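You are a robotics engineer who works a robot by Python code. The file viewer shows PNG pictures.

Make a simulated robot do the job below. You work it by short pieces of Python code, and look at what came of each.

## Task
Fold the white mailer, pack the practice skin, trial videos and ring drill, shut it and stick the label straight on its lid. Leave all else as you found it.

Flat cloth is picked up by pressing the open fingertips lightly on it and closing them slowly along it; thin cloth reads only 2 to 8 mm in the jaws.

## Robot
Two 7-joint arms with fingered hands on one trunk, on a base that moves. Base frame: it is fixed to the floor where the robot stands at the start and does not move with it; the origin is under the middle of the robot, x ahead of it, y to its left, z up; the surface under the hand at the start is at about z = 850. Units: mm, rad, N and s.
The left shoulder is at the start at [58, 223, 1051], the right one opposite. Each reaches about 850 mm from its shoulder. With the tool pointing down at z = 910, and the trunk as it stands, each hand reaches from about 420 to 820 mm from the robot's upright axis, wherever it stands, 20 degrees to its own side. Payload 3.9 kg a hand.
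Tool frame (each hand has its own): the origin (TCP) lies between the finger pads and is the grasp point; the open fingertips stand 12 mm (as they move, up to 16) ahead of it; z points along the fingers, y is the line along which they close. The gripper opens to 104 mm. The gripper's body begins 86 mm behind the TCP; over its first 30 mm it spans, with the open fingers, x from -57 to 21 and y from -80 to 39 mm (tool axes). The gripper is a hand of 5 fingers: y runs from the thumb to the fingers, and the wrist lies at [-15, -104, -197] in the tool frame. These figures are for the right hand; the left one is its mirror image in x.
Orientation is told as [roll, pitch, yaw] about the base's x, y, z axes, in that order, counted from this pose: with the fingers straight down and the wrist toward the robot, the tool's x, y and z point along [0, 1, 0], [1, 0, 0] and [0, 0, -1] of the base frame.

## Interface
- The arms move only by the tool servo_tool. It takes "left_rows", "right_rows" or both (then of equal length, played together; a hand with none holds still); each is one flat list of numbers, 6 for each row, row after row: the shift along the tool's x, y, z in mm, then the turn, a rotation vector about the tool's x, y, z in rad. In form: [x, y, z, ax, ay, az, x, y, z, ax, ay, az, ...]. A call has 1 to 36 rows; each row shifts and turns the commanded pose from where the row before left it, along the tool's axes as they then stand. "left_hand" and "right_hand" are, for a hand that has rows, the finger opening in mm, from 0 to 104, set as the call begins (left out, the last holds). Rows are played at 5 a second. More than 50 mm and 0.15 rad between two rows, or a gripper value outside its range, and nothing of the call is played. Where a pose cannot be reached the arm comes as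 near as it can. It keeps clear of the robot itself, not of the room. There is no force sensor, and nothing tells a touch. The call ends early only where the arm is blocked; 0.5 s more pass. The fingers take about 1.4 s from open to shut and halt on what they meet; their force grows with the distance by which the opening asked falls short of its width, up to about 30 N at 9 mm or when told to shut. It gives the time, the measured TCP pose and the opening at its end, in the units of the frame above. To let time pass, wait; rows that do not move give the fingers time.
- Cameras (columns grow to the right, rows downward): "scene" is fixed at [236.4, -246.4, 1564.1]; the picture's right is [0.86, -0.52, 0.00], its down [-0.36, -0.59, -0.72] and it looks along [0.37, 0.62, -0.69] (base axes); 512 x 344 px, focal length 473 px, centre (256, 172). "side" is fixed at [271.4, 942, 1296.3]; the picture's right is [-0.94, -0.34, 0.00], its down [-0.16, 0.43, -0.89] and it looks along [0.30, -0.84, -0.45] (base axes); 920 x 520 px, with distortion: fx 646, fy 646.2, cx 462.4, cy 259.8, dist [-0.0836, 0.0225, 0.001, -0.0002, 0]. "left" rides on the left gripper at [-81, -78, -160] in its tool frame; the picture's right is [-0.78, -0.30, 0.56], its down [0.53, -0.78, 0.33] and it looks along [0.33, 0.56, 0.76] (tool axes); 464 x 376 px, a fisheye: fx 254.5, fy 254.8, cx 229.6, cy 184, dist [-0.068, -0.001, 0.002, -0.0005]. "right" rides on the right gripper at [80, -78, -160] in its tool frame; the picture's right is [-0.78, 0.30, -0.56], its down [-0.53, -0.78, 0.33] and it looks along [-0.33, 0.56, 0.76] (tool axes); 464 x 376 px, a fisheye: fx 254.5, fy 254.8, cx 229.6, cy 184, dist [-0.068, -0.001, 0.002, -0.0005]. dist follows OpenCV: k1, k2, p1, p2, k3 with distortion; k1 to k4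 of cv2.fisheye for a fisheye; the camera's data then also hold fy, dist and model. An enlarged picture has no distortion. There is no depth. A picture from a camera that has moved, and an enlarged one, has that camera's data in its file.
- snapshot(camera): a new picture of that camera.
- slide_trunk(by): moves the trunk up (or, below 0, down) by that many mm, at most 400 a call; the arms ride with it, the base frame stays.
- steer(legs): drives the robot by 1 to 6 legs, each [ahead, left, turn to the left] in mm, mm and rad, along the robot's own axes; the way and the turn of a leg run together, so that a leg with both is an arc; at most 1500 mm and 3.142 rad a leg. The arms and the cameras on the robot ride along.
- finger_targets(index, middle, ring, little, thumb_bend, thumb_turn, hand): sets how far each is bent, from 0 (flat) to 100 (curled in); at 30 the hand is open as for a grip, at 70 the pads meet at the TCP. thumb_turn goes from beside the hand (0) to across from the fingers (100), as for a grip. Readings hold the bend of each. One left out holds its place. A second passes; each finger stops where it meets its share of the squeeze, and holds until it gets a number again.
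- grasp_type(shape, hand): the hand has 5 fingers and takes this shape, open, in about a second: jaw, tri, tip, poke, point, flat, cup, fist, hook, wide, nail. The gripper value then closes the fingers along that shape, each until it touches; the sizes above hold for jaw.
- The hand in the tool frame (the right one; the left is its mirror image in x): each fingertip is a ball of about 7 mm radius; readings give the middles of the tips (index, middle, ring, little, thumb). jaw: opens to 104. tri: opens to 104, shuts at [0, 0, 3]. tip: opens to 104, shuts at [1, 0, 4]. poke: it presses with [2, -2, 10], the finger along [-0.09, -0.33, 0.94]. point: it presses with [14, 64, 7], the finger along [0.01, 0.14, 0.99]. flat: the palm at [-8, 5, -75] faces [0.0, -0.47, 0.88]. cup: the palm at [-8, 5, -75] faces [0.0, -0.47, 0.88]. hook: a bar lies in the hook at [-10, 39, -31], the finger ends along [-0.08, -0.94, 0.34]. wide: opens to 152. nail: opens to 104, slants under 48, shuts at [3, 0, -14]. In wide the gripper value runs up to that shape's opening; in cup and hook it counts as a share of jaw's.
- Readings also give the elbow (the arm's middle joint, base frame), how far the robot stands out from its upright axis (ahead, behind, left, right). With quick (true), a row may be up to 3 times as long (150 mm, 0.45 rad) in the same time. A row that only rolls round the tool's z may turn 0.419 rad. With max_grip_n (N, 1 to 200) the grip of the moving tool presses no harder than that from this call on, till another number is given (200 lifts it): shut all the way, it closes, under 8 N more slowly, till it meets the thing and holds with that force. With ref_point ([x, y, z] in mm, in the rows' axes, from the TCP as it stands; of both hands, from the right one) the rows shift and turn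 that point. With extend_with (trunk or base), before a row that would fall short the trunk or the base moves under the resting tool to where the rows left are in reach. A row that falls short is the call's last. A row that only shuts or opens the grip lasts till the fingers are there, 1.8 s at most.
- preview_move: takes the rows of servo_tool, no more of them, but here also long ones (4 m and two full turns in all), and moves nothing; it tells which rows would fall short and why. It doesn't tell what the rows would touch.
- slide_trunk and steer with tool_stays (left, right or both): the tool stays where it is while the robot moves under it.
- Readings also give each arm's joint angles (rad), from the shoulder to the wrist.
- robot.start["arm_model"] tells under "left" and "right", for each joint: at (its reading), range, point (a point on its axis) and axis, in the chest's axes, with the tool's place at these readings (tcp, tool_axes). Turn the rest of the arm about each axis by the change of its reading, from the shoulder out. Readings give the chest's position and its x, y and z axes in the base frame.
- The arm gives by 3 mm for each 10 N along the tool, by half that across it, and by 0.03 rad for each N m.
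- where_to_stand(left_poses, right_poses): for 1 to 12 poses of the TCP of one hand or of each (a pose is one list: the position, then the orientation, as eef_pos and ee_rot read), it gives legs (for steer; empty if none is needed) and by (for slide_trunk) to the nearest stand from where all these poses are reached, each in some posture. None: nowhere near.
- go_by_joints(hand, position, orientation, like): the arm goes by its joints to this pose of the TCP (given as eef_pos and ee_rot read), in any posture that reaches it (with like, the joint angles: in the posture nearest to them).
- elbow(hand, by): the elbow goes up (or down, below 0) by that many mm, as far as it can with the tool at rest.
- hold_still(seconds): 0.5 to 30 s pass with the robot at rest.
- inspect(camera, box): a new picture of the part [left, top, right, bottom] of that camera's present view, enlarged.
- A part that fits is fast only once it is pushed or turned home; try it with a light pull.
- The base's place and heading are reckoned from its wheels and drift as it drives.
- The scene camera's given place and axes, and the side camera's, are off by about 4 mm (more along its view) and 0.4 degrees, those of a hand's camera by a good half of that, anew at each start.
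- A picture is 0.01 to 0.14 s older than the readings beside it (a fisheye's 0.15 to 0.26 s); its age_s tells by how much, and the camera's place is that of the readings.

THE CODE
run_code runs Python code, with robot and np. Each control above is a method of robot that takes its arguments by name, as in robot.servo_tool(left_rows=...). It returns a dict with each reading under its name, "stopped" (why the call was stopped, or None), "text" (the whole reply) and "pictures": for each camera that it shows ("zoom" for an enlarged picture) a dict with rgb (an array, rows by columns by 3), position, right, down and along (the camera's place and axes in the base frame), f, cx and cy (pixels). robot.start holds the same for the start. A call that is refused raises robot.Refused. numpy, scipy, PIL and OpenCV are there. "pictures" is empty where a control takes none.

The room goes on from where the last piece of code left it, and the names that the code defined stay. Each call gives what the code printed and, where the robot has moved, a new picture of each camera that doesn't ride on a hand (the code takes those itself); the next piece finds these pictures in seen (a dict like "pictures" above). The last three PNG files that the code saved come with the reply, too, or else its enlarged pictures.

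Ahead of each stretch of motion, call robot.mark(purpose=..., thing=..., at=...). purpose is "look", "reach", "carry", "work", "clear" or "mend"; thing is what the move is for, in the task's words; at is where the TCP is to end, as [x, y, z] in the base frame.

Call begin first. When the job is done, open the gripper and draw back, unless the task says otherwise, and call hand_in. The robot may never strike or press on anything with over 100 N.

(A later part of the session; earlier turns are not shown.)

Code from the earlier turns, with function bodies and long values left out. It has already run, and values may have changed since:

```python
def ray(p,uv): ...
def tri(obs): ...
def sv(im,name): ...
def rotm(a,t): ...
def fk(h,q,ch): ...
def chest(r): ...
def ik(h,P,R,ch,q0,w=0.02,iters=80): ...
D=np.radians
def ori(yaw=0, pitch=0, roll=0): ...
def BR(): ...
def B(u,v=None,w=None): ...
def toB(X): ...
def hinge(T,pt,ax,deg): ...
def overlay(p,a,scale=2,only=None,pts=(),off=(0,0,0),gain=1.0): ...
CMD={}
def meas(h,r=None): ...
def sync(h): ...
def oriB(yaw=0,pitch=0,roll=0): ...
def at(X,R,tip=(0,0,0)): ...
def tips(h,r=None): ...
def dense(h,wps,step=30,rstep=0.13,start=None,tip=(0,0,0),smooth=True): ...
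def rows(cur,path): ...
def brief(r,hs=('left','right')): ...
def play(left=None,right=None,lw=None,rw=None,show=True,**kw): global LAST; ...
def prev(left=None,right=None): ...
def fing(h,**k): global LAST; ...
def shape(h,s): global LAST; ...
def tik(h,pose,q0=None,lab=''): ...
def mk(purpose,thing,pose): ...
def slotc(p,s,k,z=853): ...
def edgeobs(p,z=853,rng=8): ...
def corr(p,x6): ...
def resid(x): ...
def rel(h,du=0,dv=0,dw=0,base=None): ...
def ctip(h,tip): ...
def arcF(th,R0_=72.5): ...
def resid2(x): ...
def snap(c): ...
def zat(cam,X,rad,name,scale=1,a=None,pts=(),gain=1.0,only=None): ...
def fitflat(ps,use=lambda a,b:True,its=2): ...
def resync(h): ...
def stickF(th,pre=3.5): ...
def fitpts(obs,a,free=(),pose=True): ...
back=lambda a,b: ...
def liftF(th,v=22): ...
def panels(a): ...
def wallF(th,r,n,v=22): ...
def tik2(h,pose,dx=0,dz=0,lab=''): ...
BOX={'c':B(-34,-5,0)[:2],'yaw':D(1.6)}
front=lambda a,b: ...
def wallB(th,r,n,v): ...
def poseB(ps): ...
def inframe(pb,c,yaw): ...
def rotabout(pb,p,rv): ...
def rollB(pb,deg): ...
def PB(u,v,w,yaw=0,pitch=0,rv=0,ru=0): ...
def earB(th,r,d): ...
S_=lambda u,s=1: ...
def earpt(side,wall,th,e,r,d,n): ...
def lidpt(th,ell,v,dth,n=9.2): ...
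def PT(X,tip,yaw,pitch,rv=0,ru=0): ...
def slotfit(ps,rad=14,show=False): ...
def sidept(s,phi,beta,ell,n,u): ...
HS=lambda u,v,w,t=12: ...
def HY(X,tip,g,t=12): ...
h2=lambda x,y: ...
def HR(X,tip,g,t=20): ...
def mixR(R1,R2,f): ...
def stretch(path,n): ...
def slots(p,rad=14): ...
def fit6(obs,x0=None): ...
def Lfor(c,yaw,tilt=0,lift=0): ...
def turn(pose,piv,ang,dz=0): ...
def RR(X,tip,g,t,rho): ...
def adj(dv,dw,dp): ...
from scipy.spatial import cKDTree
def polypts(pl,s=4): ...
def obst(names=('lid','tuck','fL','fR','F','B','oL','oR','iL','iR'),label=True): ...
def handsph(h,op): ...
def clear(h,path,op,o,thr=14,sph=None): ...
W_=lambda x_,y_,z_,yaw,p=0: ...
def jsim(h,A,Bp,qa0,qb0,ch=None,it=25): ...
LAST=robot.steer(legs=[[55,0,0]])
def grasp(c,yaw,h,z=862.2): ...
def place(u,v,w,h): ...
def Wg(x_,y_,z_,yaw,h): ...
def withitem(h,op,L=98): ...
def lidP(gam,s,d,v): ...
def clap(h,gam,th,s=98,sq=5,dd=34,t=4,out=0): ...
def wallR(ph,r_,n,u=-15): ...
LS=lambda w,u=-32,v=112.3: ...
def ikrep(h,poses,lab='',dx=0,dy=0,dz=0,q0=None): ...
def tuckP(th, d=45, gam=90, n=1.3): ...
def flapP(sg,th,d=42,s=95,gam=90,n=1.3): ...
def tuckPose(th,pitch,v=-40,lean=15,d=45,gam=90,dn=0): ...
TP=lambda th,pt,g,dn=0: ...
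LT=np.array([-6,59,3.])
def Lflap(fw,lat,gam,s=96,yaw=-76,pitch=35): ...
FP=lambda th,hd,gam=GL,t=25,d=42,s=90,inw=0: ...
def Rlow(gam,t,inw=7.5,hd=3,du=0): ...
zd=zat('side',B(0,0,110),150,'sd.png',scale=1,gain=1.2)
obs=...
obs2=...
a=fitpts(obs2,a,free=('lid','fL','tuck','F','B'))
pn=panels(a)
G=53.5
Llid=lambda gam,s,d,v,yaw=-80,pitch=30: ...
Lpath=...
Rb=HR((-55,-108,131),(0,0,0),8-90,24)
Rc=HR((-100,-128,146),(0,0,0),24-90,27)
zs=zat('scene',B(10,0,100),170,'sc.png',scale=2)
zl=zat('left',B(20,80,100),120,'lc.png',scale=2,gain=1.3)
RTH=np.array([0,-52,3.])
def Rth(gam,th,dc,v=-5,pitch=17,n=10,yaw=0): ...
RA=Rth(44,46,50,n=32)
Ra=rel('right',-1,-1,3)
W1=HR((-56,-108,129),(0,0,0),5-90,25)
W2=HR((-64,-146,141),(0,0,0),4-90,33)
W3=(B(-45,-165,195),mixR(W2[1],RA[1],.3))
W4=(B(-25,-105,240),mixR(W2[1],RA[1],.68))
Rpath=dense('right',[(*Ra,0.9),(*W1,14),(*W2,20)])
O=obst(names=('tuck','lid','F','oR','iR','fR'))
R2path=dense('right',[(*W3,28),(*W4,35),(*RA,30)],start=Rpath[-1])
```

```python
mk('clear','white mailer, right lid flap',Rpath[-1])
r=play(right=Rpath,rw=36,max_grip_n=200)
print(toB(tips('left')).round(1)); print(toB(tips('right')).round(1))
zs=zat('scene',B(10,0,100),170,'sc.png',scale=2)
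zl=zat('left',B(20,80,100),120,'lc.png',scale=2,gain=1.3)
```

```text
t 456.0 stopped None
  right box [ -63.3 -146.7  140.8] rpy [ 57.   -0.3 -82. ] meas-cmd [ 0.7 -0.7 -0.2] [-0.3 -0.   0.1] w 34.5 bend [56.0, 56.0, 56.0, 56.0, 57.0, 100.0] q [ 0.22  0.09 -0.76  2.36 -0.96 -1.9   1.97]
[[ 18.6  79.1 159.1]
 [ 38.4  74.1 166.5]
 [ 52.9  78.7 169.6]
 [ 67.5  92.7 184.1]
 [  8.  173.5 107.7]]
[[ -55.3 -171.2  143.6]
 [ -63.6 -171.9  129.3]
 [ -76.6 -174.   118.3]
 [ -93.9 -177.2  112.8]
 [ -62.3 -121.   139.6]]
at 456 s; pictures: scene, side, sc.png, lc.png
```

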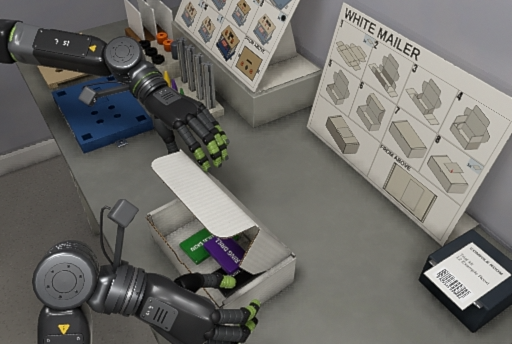

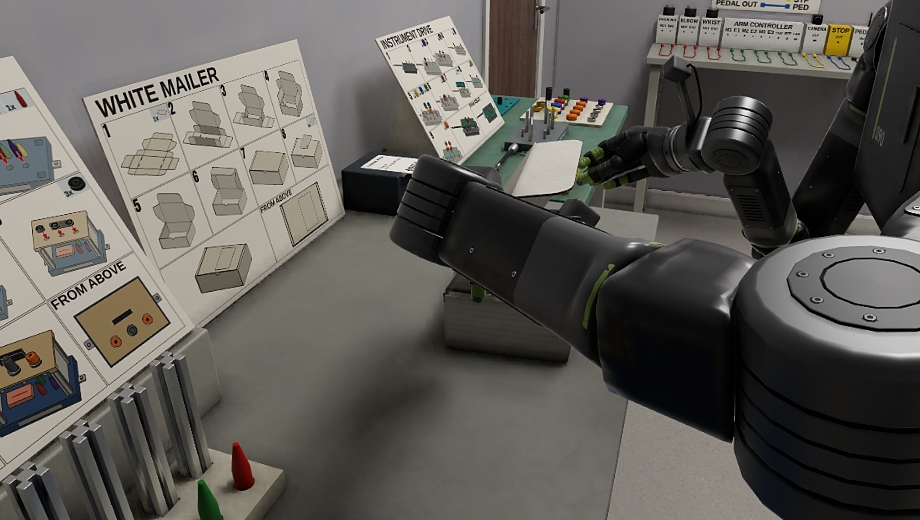

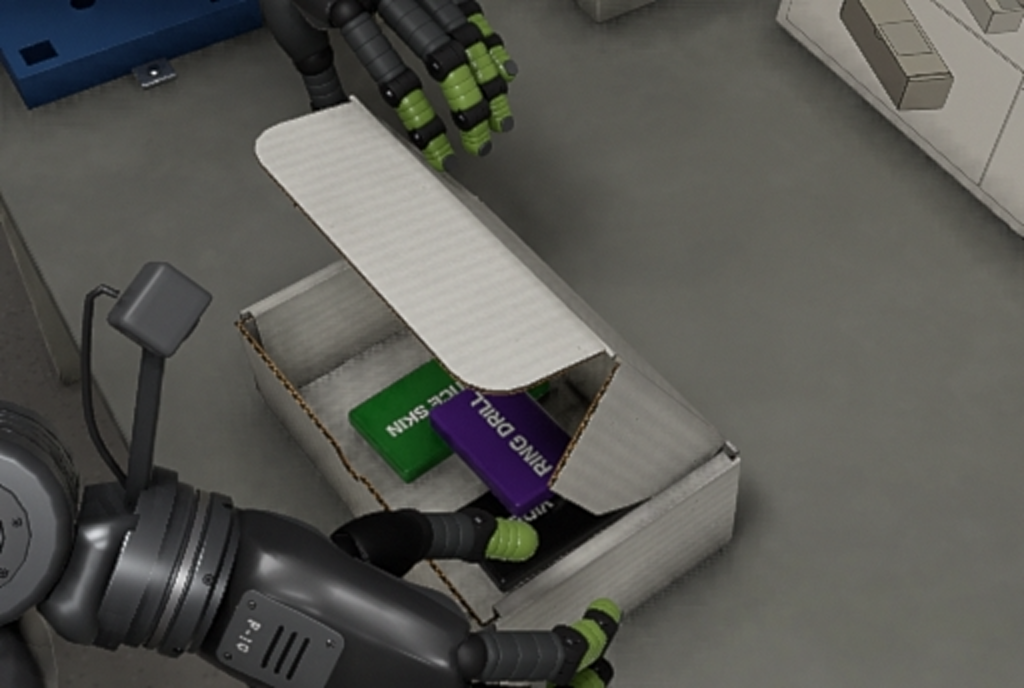

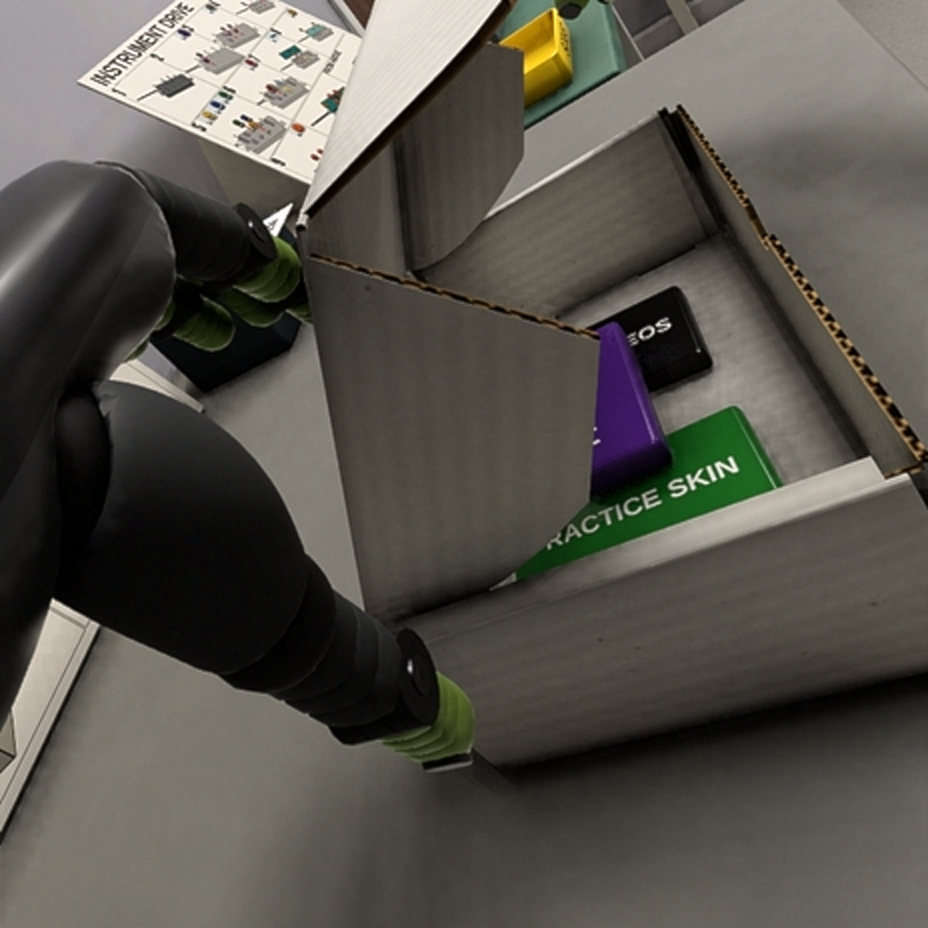

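```python
zr=zat('right',B(10,0,100),170,'rc.png',scale=2,gain=1.1)
obs=[(zl,h2(300,226),'lid',2),(zl,h2(599,337),'fL',5),(zl,h2(679,106),'F',1),(zl,h2(926,468),'F',2),(zl,h2(524,50),'fR',5),(zl,h2(908,475),None,(-73,117,75)),(zl,h2(415,272),'lid',0),
(zs,h2(352,98),'lid',2),(zs,h2(613,356),'lid',1),(zs,h2(236,322),'F',2),(zs,h2(484,622),'F',1),(zs,h2(727,444),'lid',0),(zs,h2(733,535),None,(73,-117,2)),(zs,h2(740,460),None,(73,-117,75)),(zs,h2(256,148),'tuck',4),(zs,h2(551,486),'fR',5),(zs,h2(487,390),'tuck',2)]
a['fR']=90
a=fitpts(obs,a,free=('lid','fL','fR','tuck','F','B'))
pn=panels(a); print(pn['lid'].round(1),pn['tuck'][3].round(1),pn['F'][1]); G=180-a['lid']-a['B']; print('gamma',G)
print(toB(tips('left')).round(1),LAST['left_bend'],LAST['left_fingertips']); brief(LAST,['left'])
sv(overlay(zr,a,2),'rc.png')
```

```text
box [449.3 224. ] 6.99 {'lid': np.float64(33.3), 'fL': np.float64(83.1), 'fR': np.float64(85.8), 'tuck': np.float64(43.6), 'F': np.float64(84.4), 'B': np.float64(87.8)} [1.3 0.1 3.  2.7 3.3 0.7 6.9 1.  0.5 1.1 1.4 1.4 3.5 1.5 1.3 2.3 3. ]
[[  73.5 -104.2   73.6]
 [   1.7 -104.2  192.5]
 [   1.7  104.2  192.5]
 [  73.5  104.2   73.6]] [-61.5 -80.4 209.7] [ -77.7  -112.29   74.08]
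gamma 58.88205298362952
[[ 27.5  69.4 159.1]
 [ 47.   63.3 166.5]
 [ 61.7  67.1 169.6]
 [ 77.1  80.4 184.1]
 [ 22.  164.2 107.7]] [38.0, 30.0, 30.0, 30.0, 30.0, 97.0] [[-6.8, 47.9, 5.0], [11.7, 59.0, 2.8], [26.8, 59.0, -0.9], [43.6, 56.8, -19.2], [0.2, -59.8, 1.3]]
t 456.0 stopped None
  left box [ 28.5 113.7 139.1] rpy [ -0.5 -30.4 -75.5] meas-cmd [ 0.8 -1.5 -0.6] [-0.5  0.3  0.4] w 100.0 bend [38.0, 30.0, 30.0, 30.0, 30.0, 97.0] q [ 1.32  1.04 -1.45  1.73 -0.68  0.67  1.93]
at 456 s; pictures: rc.png
```

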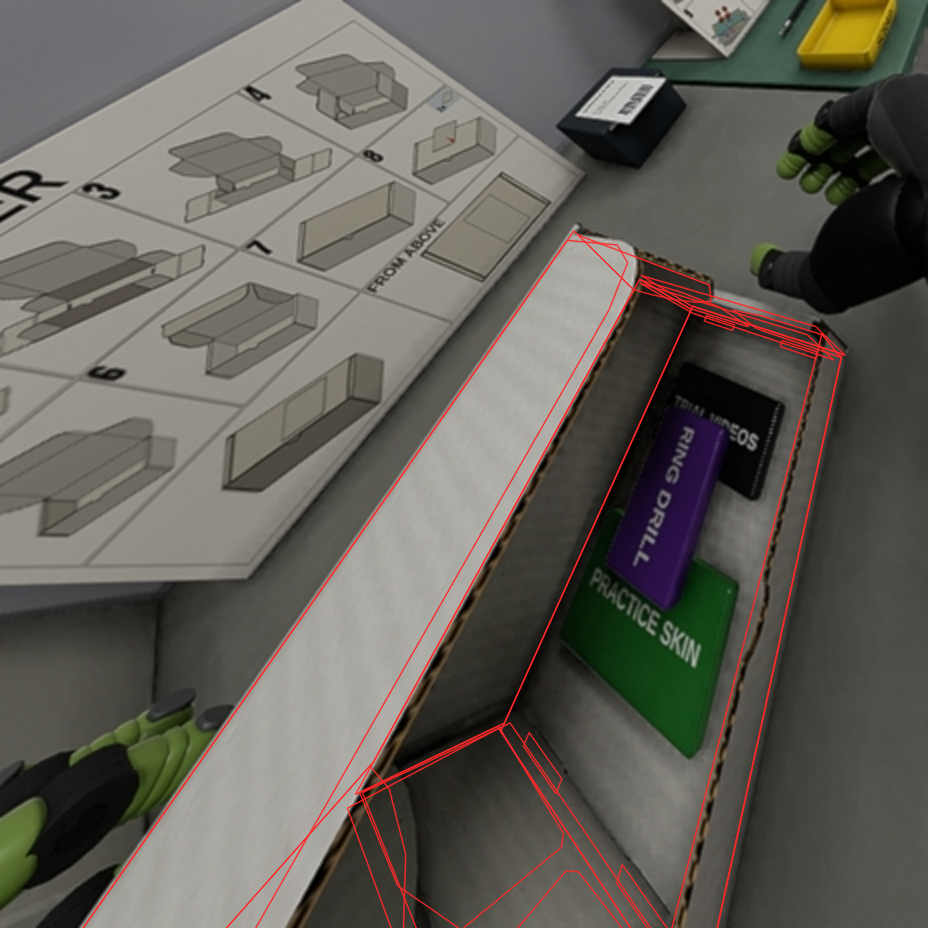

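```python
z1=zat('scene',B(35,-108,80),55,'z1.png',scale=2,gain=1.2)
z2=zat('left',B(35,108,80),45,'z2.png',scale=2,gain=1.4)
z3=zat('right',B(35,106,80),55,'z3.png',scale=2,gain=1.8)
```

```text
Traceback (most recent call last):
  File "code236", line 3, in <module>
    z3=zat('right',B(35,106,80),55,'z3.png',scale=2,gain=1.8)
  File "code28", line 13, in zat
    z=robot.inspect(camera=cam,box=b)['pictures']['zoom']
      ~~~~~~~~~~~~~^^^^^^^^^^^^^^^^^^
Refused: 393 is not a number from 0 to 376
at 456 s; pictures: z1.png, z2.png
```

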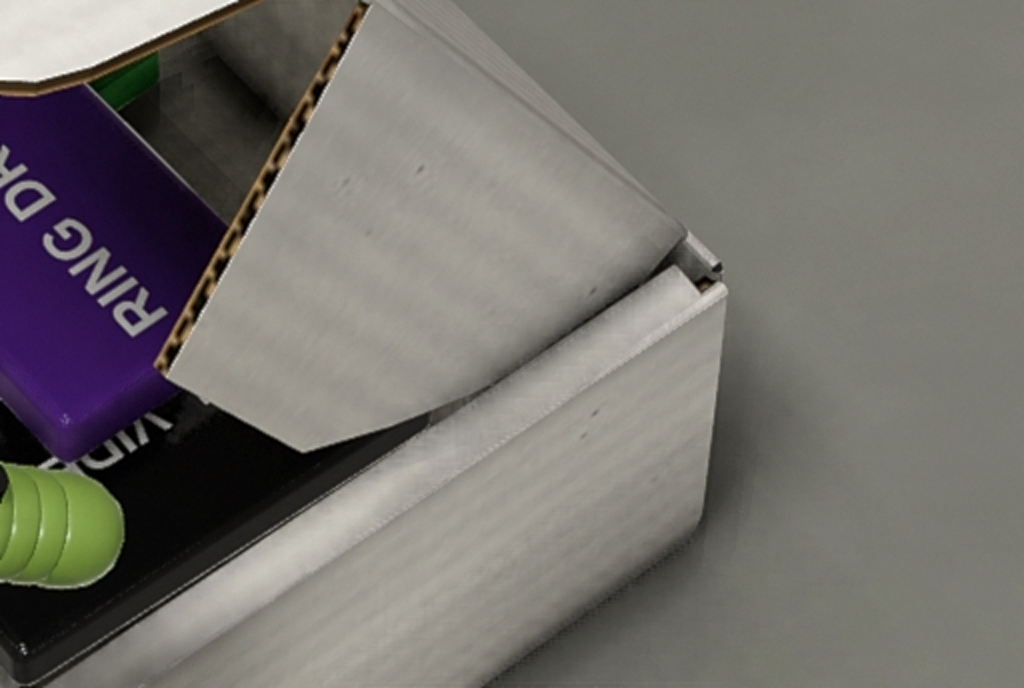

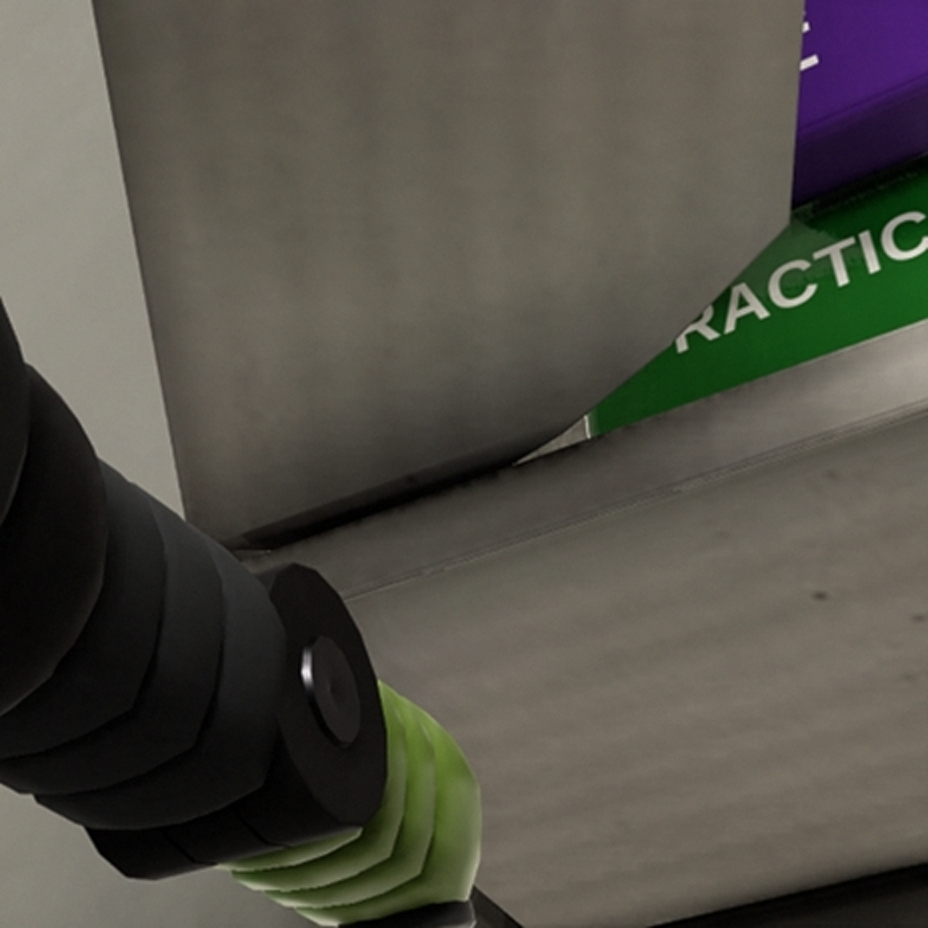

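```python
HU,HW=73.8,73.6; a.update(tuck=47,fL=88,fR=88)
RA=Rth(59,47,48,n=24,v=0)
W2=CMD['right']
W3=(B(-38,-178,198),mixR(W2[1],RA[1],.28)); W4=(B(-5,-125,262),mixR(W2[1],RA[1],.66)); W5=(B(12,-40,268),mixR(W2[1],RA[1],.93))
R2path=dense('right',[(*W3,25),(*W4,35),(*W5,32),(*RA,18)],rstep=0.14)
O=obst(names=('tuck','lid','F','oR','iR','fR'))
Cs,rs,ns=handsph('left',104); O['L']=cKDTree(CMD['left'][0]+Cs@CMD['left'][1].T)
clear('right',R2path[:3],60,O,thr=22); clear('right',R2path[3:],90,O,thr=22)
print(toB(RA[0]))
p=robot.preview_move(right_rows=rows(CMD['right'],R2path)); print(p['text'][:300])
ikrep('right',[W3,W4,W5,RA])
```

```text
right 3 {}
right 13 {('tuck', 'thumb'): (16.5, 12)}
[  9.1    0.   244.27]
every row is in reach
right fingertips at the last pose, as now bent (base frame): [[483.0, 234.0, 1097.0], [485.0, 217.0, 1097.0], [487.0, 201.0, 1101.0], [487.0, 186.0, 1113.0], [435.0, 222.0, 1083.0]]
 0 ok 0.06 [ 0.3  -0.05 -0.42  2.46 -0.68 -1.72  1.2 ] el [115.   9. 881.] wr [ 237.   82. 1149.]
 1 ok 0.02 [ 0.73 -0.01 -0.42  2.32 -0.26 -1.99  0.73] el [235.  -3. 952.] wr [ 275.   89. 1238.]
 2 ok 0.41 [ 1.89  0.48 -1.6   2.1   0.87 -1.51  1.67] el [ 297. -148. 1276.] wr [ 304.  155. 1269.]
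 3 ok 0.47 [ 1.93  0.35 -1.7   2.04  0.89 -1.45  1.66] el [ 308. -110. 1290.] wr [ 304.  191. 1253.]
at 456 s; pictures: scene, side
```

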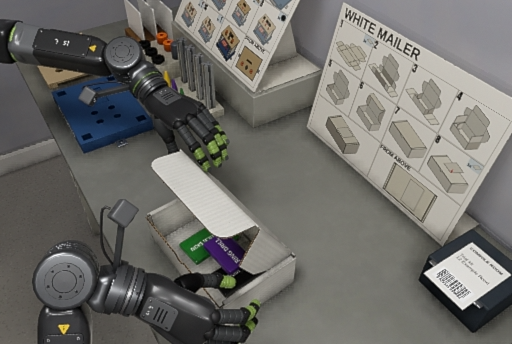

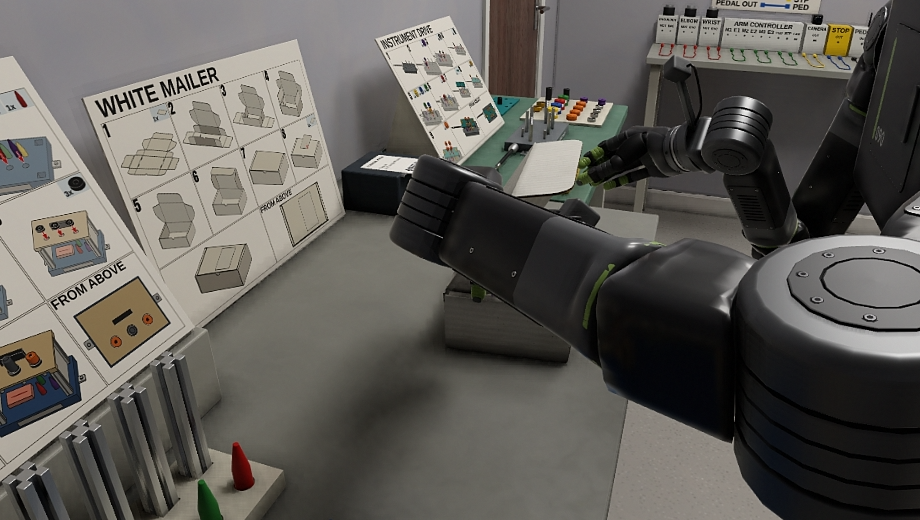

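```python
W3=(B(-40,-190,192),mixR(W2[1],RA[1],.26))
R2path=dense('right',[(*W3,24),(*W4,35),(*W5,32),(*RA,18)],rstep=0.14)
C,r_,nm=handsph('right',90); worst=min((O[n].query(P+C@R.T)[0]-r_).min() for P,R in R2path[:-1] for n in O); print(worst)
p=robot.preview_move(right_rows=rows(CMD['right'],R2path)); print(p['text'][:100])
if worst>12 and p['text'].startswith('every'):
    mk('reach','white mailer, tuck flap of the lid',RA)
    r=play(right=R2path,rw=90); brief(r,['left'])
    print(toB(tips('right')).round(1),LAST['right_fingertips'])
    zs=zat('scene',B(10,0,120),190,'sc.png',scale=2,a=a)
    zl=zat('left',B(0,40,140),140,'lc.png',scale=2,gain=1.2,a=a)
```

```text
21.474145967513554
every row is in reach
right fingertips at the last pose, as now bent (base frame): [[483.0, 234.0, 1
t 459.7 stopped None
  right box [ 10.8   1.5 243.5] rpy [ -0.3 -17.2   6.9] meas-cmd [ 1.7  1.5 -0.8] [-0.2 -0.3 -0.2] w 90.4 bend [35.0, 35.0, 35.0, 38.0, 36.0, 98.0] q [ 0.88 -0.14 -0.64  2.05 -0.1  -2.    0.52]
t 459.7 stopped None
  left box [ 31.7 112.7 139.6] rpy [ -0.5 -30.4 -75.5] meas-cmd [ 4.  -2.5 -0.1] [-0.5  0.3  0.4] w 100.6 bend [37.0, 30.0, 30.0, 30.0, 30.0, 97.0] q [ 1.32  1.04 -1.45  1.73 -0.68  0.67  1.93]
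[[ 62.2   7.3 254.7]
 [ 61.8  -9.7 254.8]
 [ 61.5 -26.  258.9]
 [ 53.7 -41.8 273.3]
 [-39.3   1.8 224.7]] [[5.9, 52.4, 4.5], [-11.1, 52.0, 4.4], [-27.4, 53.0, 0.5], [-43.3, 49.9, -15.5], [0.2, -53.4, 3.1]]
at 460 s; pictures: scene, side, sc.png, lc.png
```

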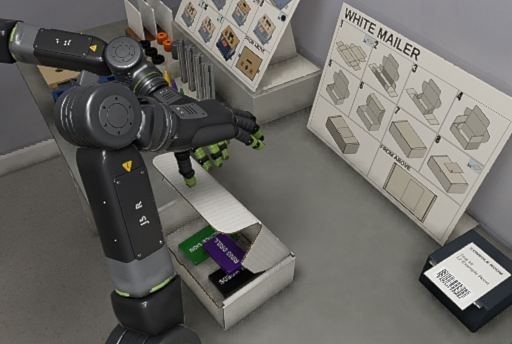

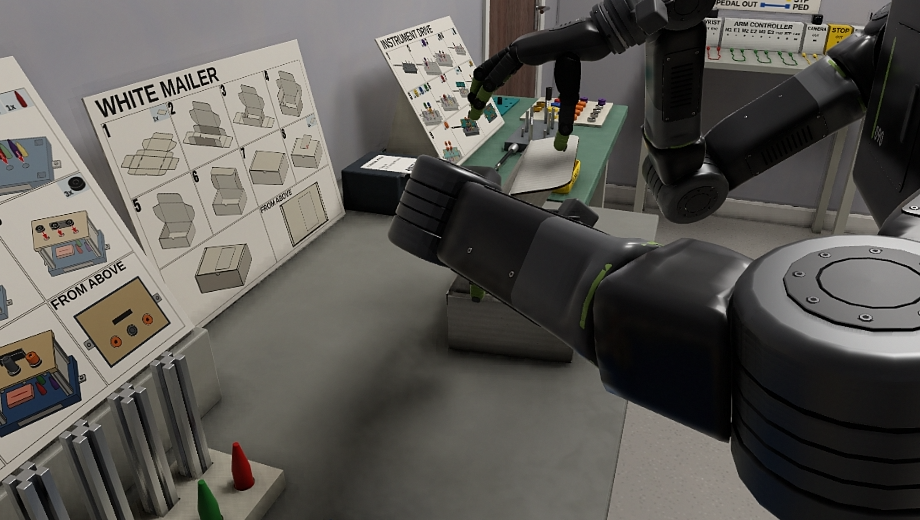

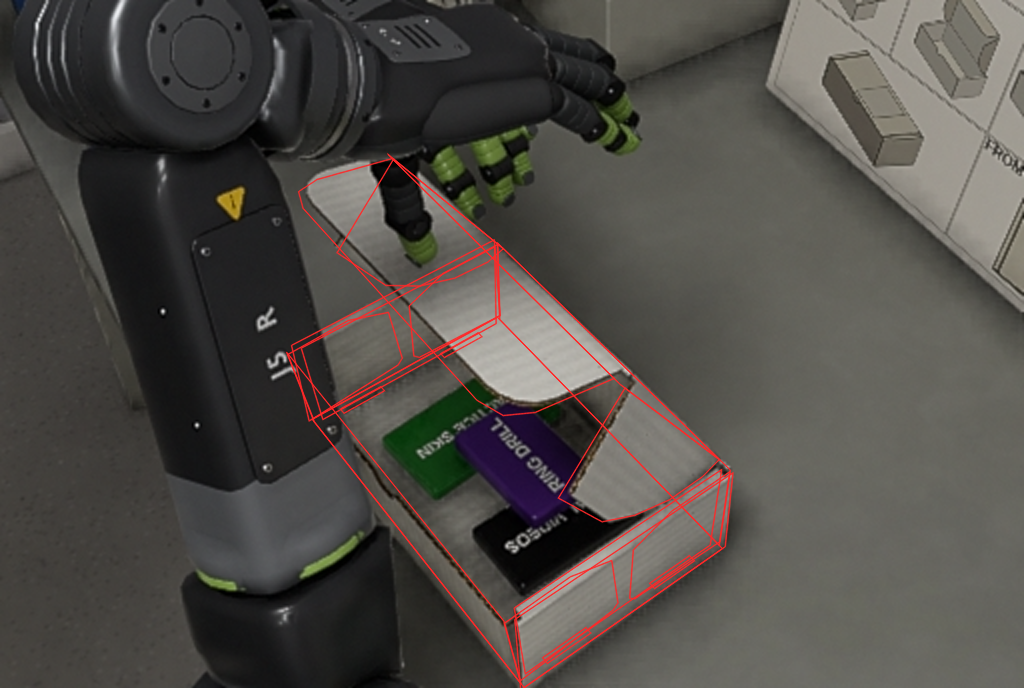

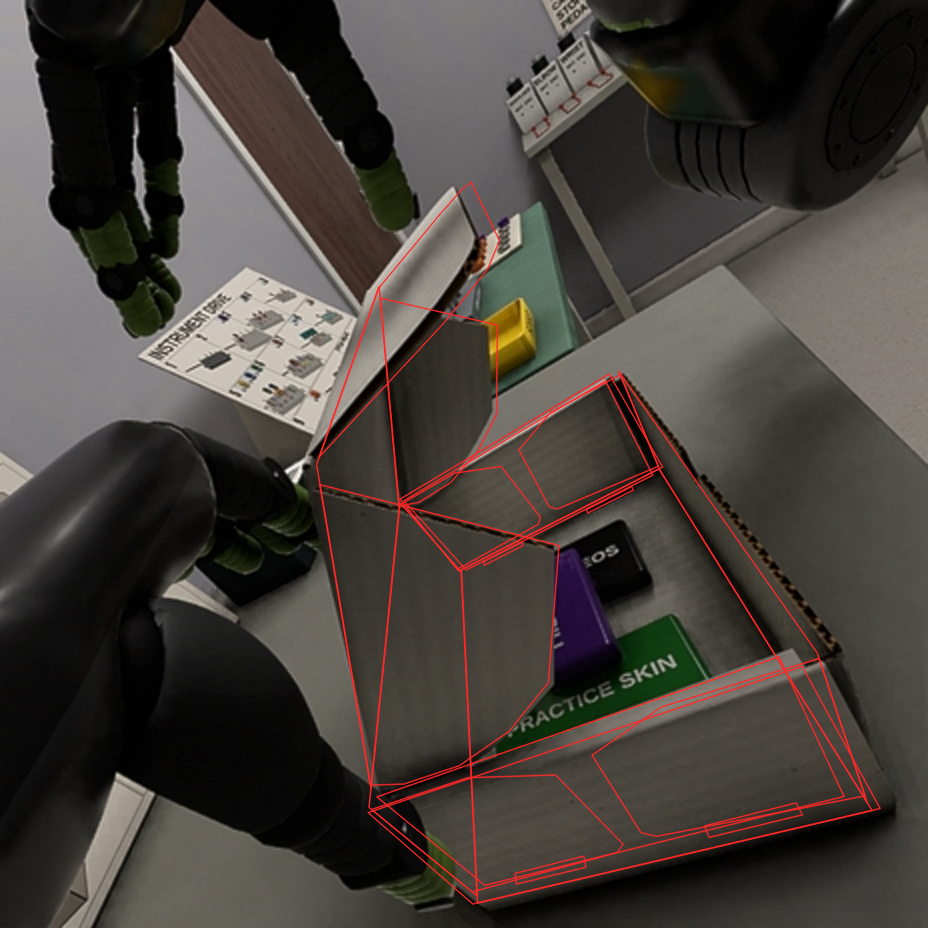

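```python
RTH=np.array([0,-53.4,3.1])
def Rth(gam,th,dc,v=0,pitch=17,n=10,yaw=0): return PT(tuckP(th,dc,gam,n)+[-1,v-1,0],RTH,yaw,pitch)
Rpath=dense('right',[(*Rth(60,46,46),5),(*Rth(52,53,46,pitch=19),8),(*Rth(43,61,46,pitch=21),8)],tip=RTH)
p=robot.preview_move(right_rows=rows(CMD['right'],Rpath)); print(p['text'][:300])
if p['text'].startswith('every'):
    mk('work','white mailer: lower the lid by its tuck',Rpath[-1])
    r=play(right=Rpath); brief(r,['left'])
    print(toB(tips('right')).round(1),LAST['right_fingertips'],r['right_elbow'])
    a.update(lid=180-43-a['B'],tuck=61)
    zs=zat('scene',B(10,0,100),180,'sc.png',scale=2,a=a)
    zl=zat('left',B(0,40,120),140,'lc.png',scale=2,gain=1.2,a=a)
```

```text
every row is in reach
right fingertips at the last pose, as now bent (base frame): [[472.0, 232.0, 1050.0], [474.0, 215.0, 1050.0], [476.0, 198.0, 1053.0], [469.0, 182.0, 1067.0], [375.0, 214.0, 1013.0]]
t 462.7 stopped None
  right box [-26.1   0.3 184.5] rpy [  0.  -20.8   6.9] meas-cmd [ 0.9  1.3 -1.2] [-0.   0.2 -0.1] w 90.4 bend [35.0, 35.0, 35.0, 37.0, 36.0, 98.0] q [ 0.84  0.11 -0.92  2.22 -0.03 -1.93  0.84]
t 462.7 stopped None
  left box [ 31.4 112.7 139.7] rpy [ -0.4 -30.3 -75.6] meas-cmd [ 3.7 -2.4  0. ] [-0.4  0.3  0.3] w 102.4 bend [31.0, 30.0, 30.0, 30.0, 30.0, 97.0] q [ 1.32  1.04 -1.45  1.73 -0.68  0.68  1.93]
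[[ 24.5   6.2 198.9]
 [ 24.1 -10.8 198.9]
 [ 23.6 -27.1 202.9]
 [ 14.6 -43.4 217.6]
 [-74.2  -0.6 162.8]] [[5.9, 52.4, 4.5], [-11.1, 52.0, 4.4], [-27.4, 53.0, 0.5], [-43.7, 49.8, -16.5], [-0.9, -52.7, 3.2]] [253.0, -35.1, 972.6]
at 463 s; pictures: scene, side, sc.png, lc.png
```

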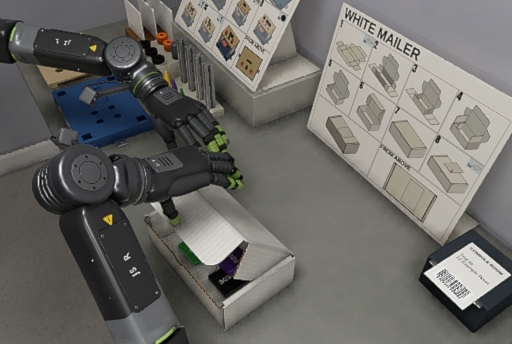

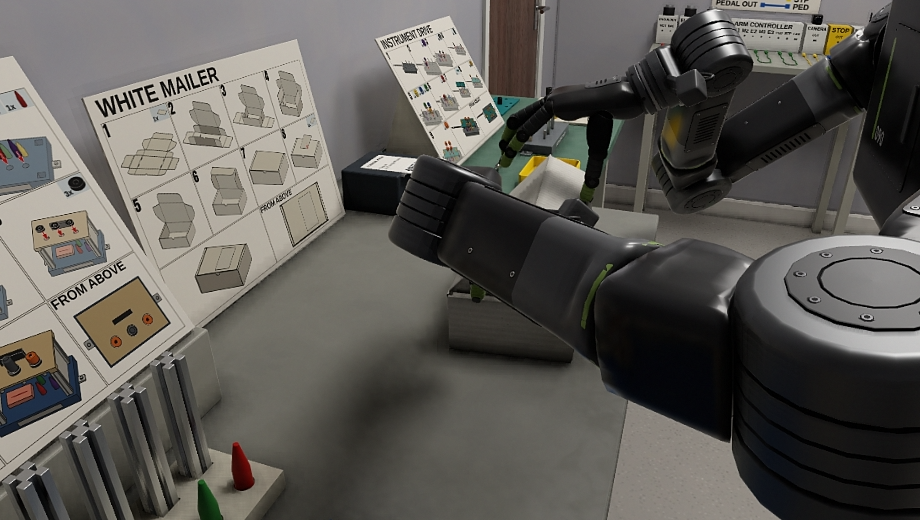

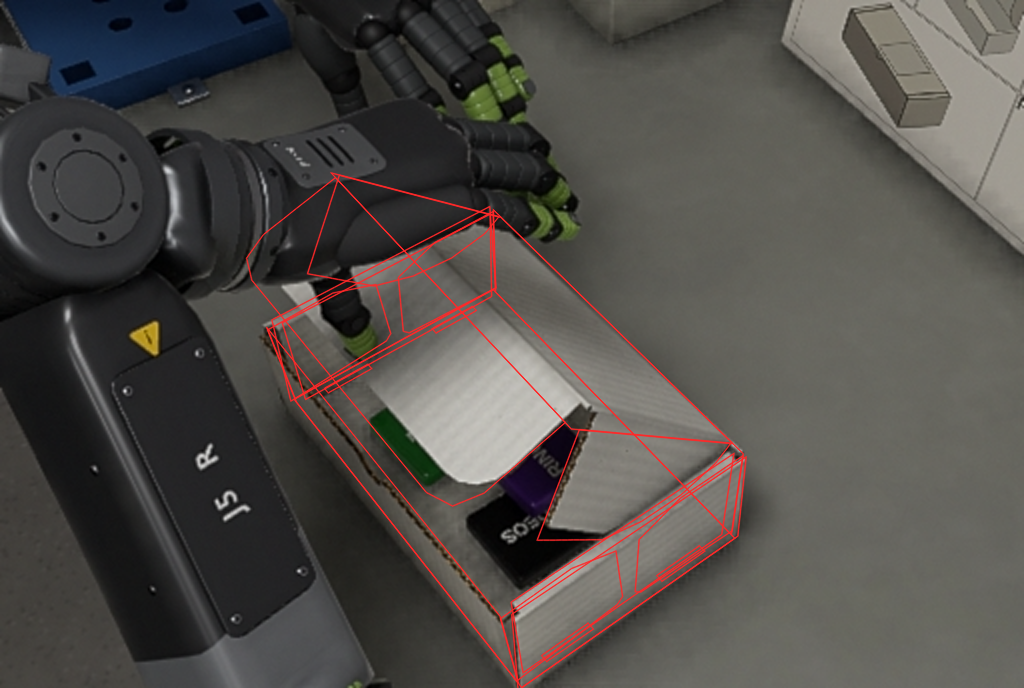

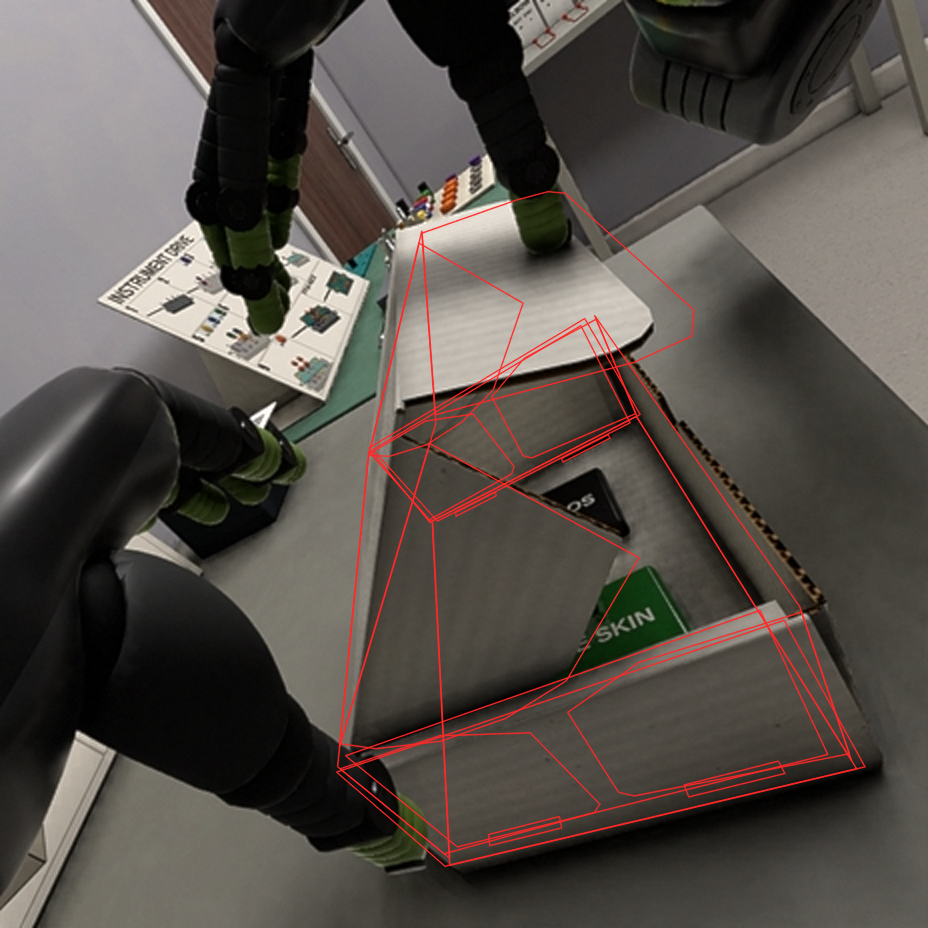

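```python
obs=[(zl,h2(398,408),'lid',2),(zl,h2(398,228),'lid',1),(zl,h2(628,535),'fL',5),(zl,h2(822,605),'F',2),(zl,h2(805,614),None,(-73,117,75)),(zl,h2(883,765),None,(-73,117,2)),
(zs,h2(592,408),'lid',1),(zs,h2(262,337),'F',2),(zs,h2(503,617),'F',1),(zs,h2(732,444),'lid',0),(zs,h2(738,535),None,(73,-117,2)),(zs,h2(745,460),None,(73,-117,75)),(zs,h2(549,527),'fR',5)]
a=fitpts(obs,a,free=('lid','fL','fR','F','B'))
pn=panels(a); print(pn['lid'].round(1),pn['F'][1]); G=180-a['lid']-a['B']; print('gamma',G)
X,e=tri([(zl,h2(563,215)),(zs,h2(437,470))]); print('tuck right corner',toB(X).round(1),e)
# tuck's free edge: intersect rays with planes v=const
def onv(p,uv,v):
    o=toB(p['position']); d=ray(p,uv)[0]@BR(); return o+d*(v-o[1])/d[1]
print(onv(zl,h2(651,313),81).round(1),onv(zs,h2(441,472),-81).round(1), toB(tips('right'))[4])
```

```text
box [446.9 223.5] 8.12 {'lid': np.float64(44.6), 'fL': np.float64(84.4), 'fR': np.float64(85.4), 'F': np.float64(84.6), 'B': np.float64(87.2)} [0.3 0.5 0.7 2.7 0.3 0.5 1.5 2.3 0.9 1.2 1.4 1.7 0.5]
[[  74.2 -104.2   73.5]
 [ -18.3 -104.2  177.1]
 [ -18.3  104.2  177.1]
 [  74.2  104.2   73.5]] [ -77.45 -112.29   74.1 ]
gamma 48.18984748319605
tuck right corner [-80.9 -68.7 143.9] [3.1, 3.1]
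[-78.1  81.  152.7] [-82.4 -81.  160. ] [-71.73   1.   162.8 ]
at 463 s; pictures: none, as the robot has not moved
```

```python
HU,HW=74.2,73.5; a.update(tuck=73)
Lb0=PB(93,15,52,-88,12)
Lpath=dense('left',[(*PB(78,92,138,-86,24),25),(*PB(108,38,112,-88,16),28),(*PB(104,16,62,-88,12),24),(*Lb0,6)])
O=obst(names=('tuck','lid','B','oL','iL','fL'))
Cs,rs,ns=handsph('right',90); O['R']=cKDTree(CMD['right'][0]+Cs@CMD['right'][1].T)
clear('left',Lpath,104,O,thr=30)
print(robot.preview_move(left_rows=rows(CMD['left'],Lpath))['text'][:200])
def Rth(gam,th,dc,v=0,pitch=17,n=10,yaw=0,du=0): return PT(tuckP(th,dc,gam,n)+[-1+du,v-1,0],RTH,yaw,pitch)
print(toB(Rth(48.2,73,54.4,pitch=21)[0]),toB(CMD['right'][0]))
WP=[(45,84,52,15,1),(40,96,48,8,2),(32,101,45,5,2),(26,101,44,8,2),(21,100,43,12.5,2)]
Rw=[Rth(g,t,dc,pitch=p_,du=du) for g,t,dc,p_,du in WP]
for (g,t,dc,p_,du),ps in zip(WP,Rw):
    tp=toB(ps[0]+np.array(LAST['right_fingertips'])@ps[1].T); e=tp[1]-[HU+du,0,HW]; gg=D(g)
    print(g,t,'thumb',tp[4].round(1),'finger s,d',round(-e[0]*np.cos(gg)+e[2]*np.sin(gg),1),round(-e[0]*np.sin(gg)-e[2]*np.cos(gg),1),'tuck tip',tuckP(t,64,g,2.5).round(1))
Rpath=dense('right',[(*w,5) for w in Rw],tip=RTH,rstep=0.07)
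print(len(Rpath),robot.preview_move(right_rows=rows(CMD['right'],Rpath))['text'][:300])
Cs,rs,ns=handsph('left',104); OL={'L':cKDTree(Lb0[0]+Cs@Lb0[1].T)}; clear('right',Rpath,90,OL,thr=45)
```

```text
left 12 {('lid', 'thumb'): (15.8, 9), ('B', 'thumb'): (6.1, 11), ('fL', 'thumb'): (23.7, 7), ('iL', 'thumb'): (24.0, 11), ('tuck', 'cam'): (10.4, 11), ('fL', 'cam'): (7.4, 11), ('lid', 'cam'): (11.3, 10), ('oL', 'thumb'): (26.2, 11), ('lid', 'dip'): (6.8, 11)}
every row is in reach
left fingertips at the last pose, as now bent (base frame): [[543.0, 194.0, 912.0], [560.0, 196.0, 913.0], [576.0, 199.0, 916.0], [591.0, 208.0, 934.0], [528.0, 308.0, 888.0]]
[-24.28  -1.   185.41] [-24.47  -0.39 185.72]
45 84 thumb [-70.1  -1.9 146.9] finger s,d 101.3 -39.3 tuck tip [-75.4   0.  133.5]
40 96 thumb [-65.7  -1.9 128.6] finger s,d 73.2 -28.0 tuck tip [-70.1   0.  111.2]
32 101 thumb [-67.4  -1.9 108.7] finger s,d 56.1 -15.8 tuck tip [-68.9   0.   88.3]
26 101 thumb [-70.1  -1.9  94.5] finger s,d 53.2 -12.3 tuck tip [-69.7   0.   73.3]
21 100 thumb [-71.9  -1.9  83.1] finger s,d 53.7 -12.6 tuck tip [-70.2   0.   61. ]
22 every row is in reach
right fingertips at the last pose, as now bent (base frame): [[477.0, 233.0, 954.0], [479.0, 216.0, 954.0], [482.0, 199.0, 957.0], [478.0, 183.0, 973.0], [376.0, 211.0, 932.0]]
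right 22 {('L', 'tip'): (41.8, 13), ('L', 'dip'): (38.3, 15)}
at 463 s; pictures: scene, side
```

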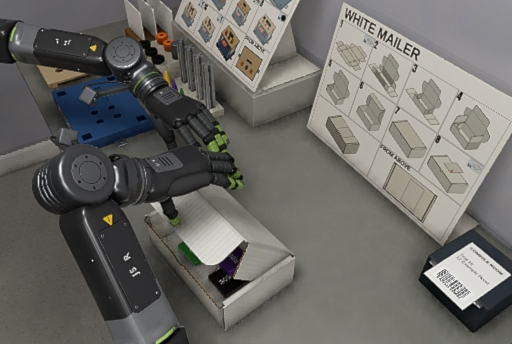

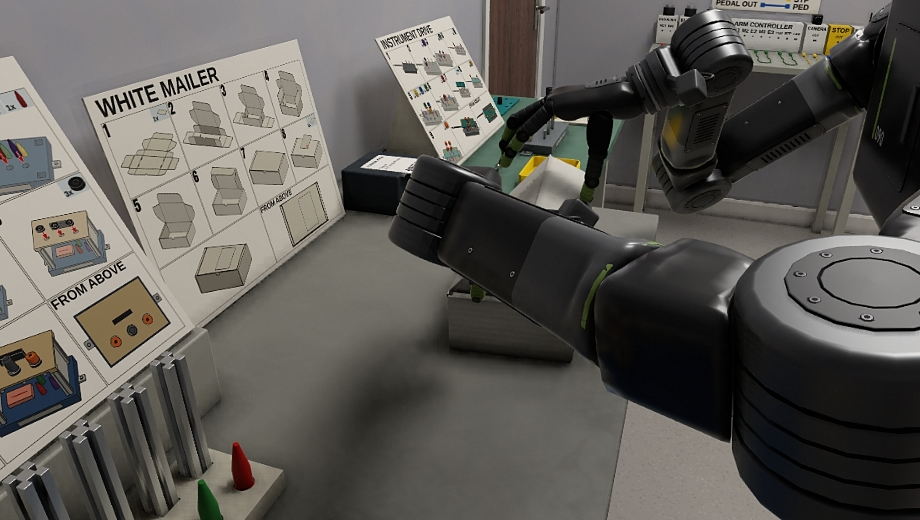

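```python
Lb0=PB(91,30,52,-88,9)
Lpath=dense('left',[(*PB(78,98,140,-86,24),25),(*PB(108,50,114,-88,14),28),(*PB(103,31,62,-88,9),24),(*Lb0,6)])
clear('left',Lpath,104,O,thr=22)
mk('reach','white mailer, rear wall (to back it)',Lb0)
r=play(Lpath); brief(r,['right'])
print(toB(tips('left')).round(1))
zs=zat('scene',B(20,0,100),180,'sc.png',scale=2)
zd=zat('side',B(20,60,90),150,'sd.png',scale=1)
zr=zat('right',B(-30,0,110),130,'rc.png',scale=2,gain=1.2)
```

```text
left 11 {('lid', 'thumb'): (13.4, 8), ('B', 'thumb'): (3.9, 10), ('fL', 'thumb'): (9.7, 10), ('oL', 'thumb'): (13.1, 10), ('iL', 'thumb'): (12.6, 10), ('tuck', 'cam'): (16.4, 10), ('lid', 'dip'): (4.0, 10)}
t 466.0 stopped None
  left box [92.4 29.  52.7] rpy [ -0.1  -9.3 -79.4] meas-cmd [ 1.4 -1.   0.7] [-0.3 -0.   0.5] w 102.4 bend [31.0, 30.0, 30.0, 30.0, 30.0, 97.0] q [ 1.47  0.56 -1.71  1.31 -0.96  0.75  2.17]
t 466.0 stopped None
  right box [-23.4   0.9 184.2] rpy [  0.  -20.8   6.8] meas-cmd [ 1.1  1.3 -1.5] [-0.   0.2 -0.2] w 89.7 bend [35.0, 35.0, 35.0, 37.0, 36.0, 98.0] q [ 0.84  0.11 -0.92  2.22 -0.03 -1.93  0.84]
[[ 88.8 -27.8  59.7]
 [106.7 -29.1  59.5]
 [121.7 -27.9  63.1]
 [138.3 -22.   80.8]
 [ 89.3  87.2  41.3]]
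at 466 s; pictures: scene, side, sc.png, sd.png, rc.png
```

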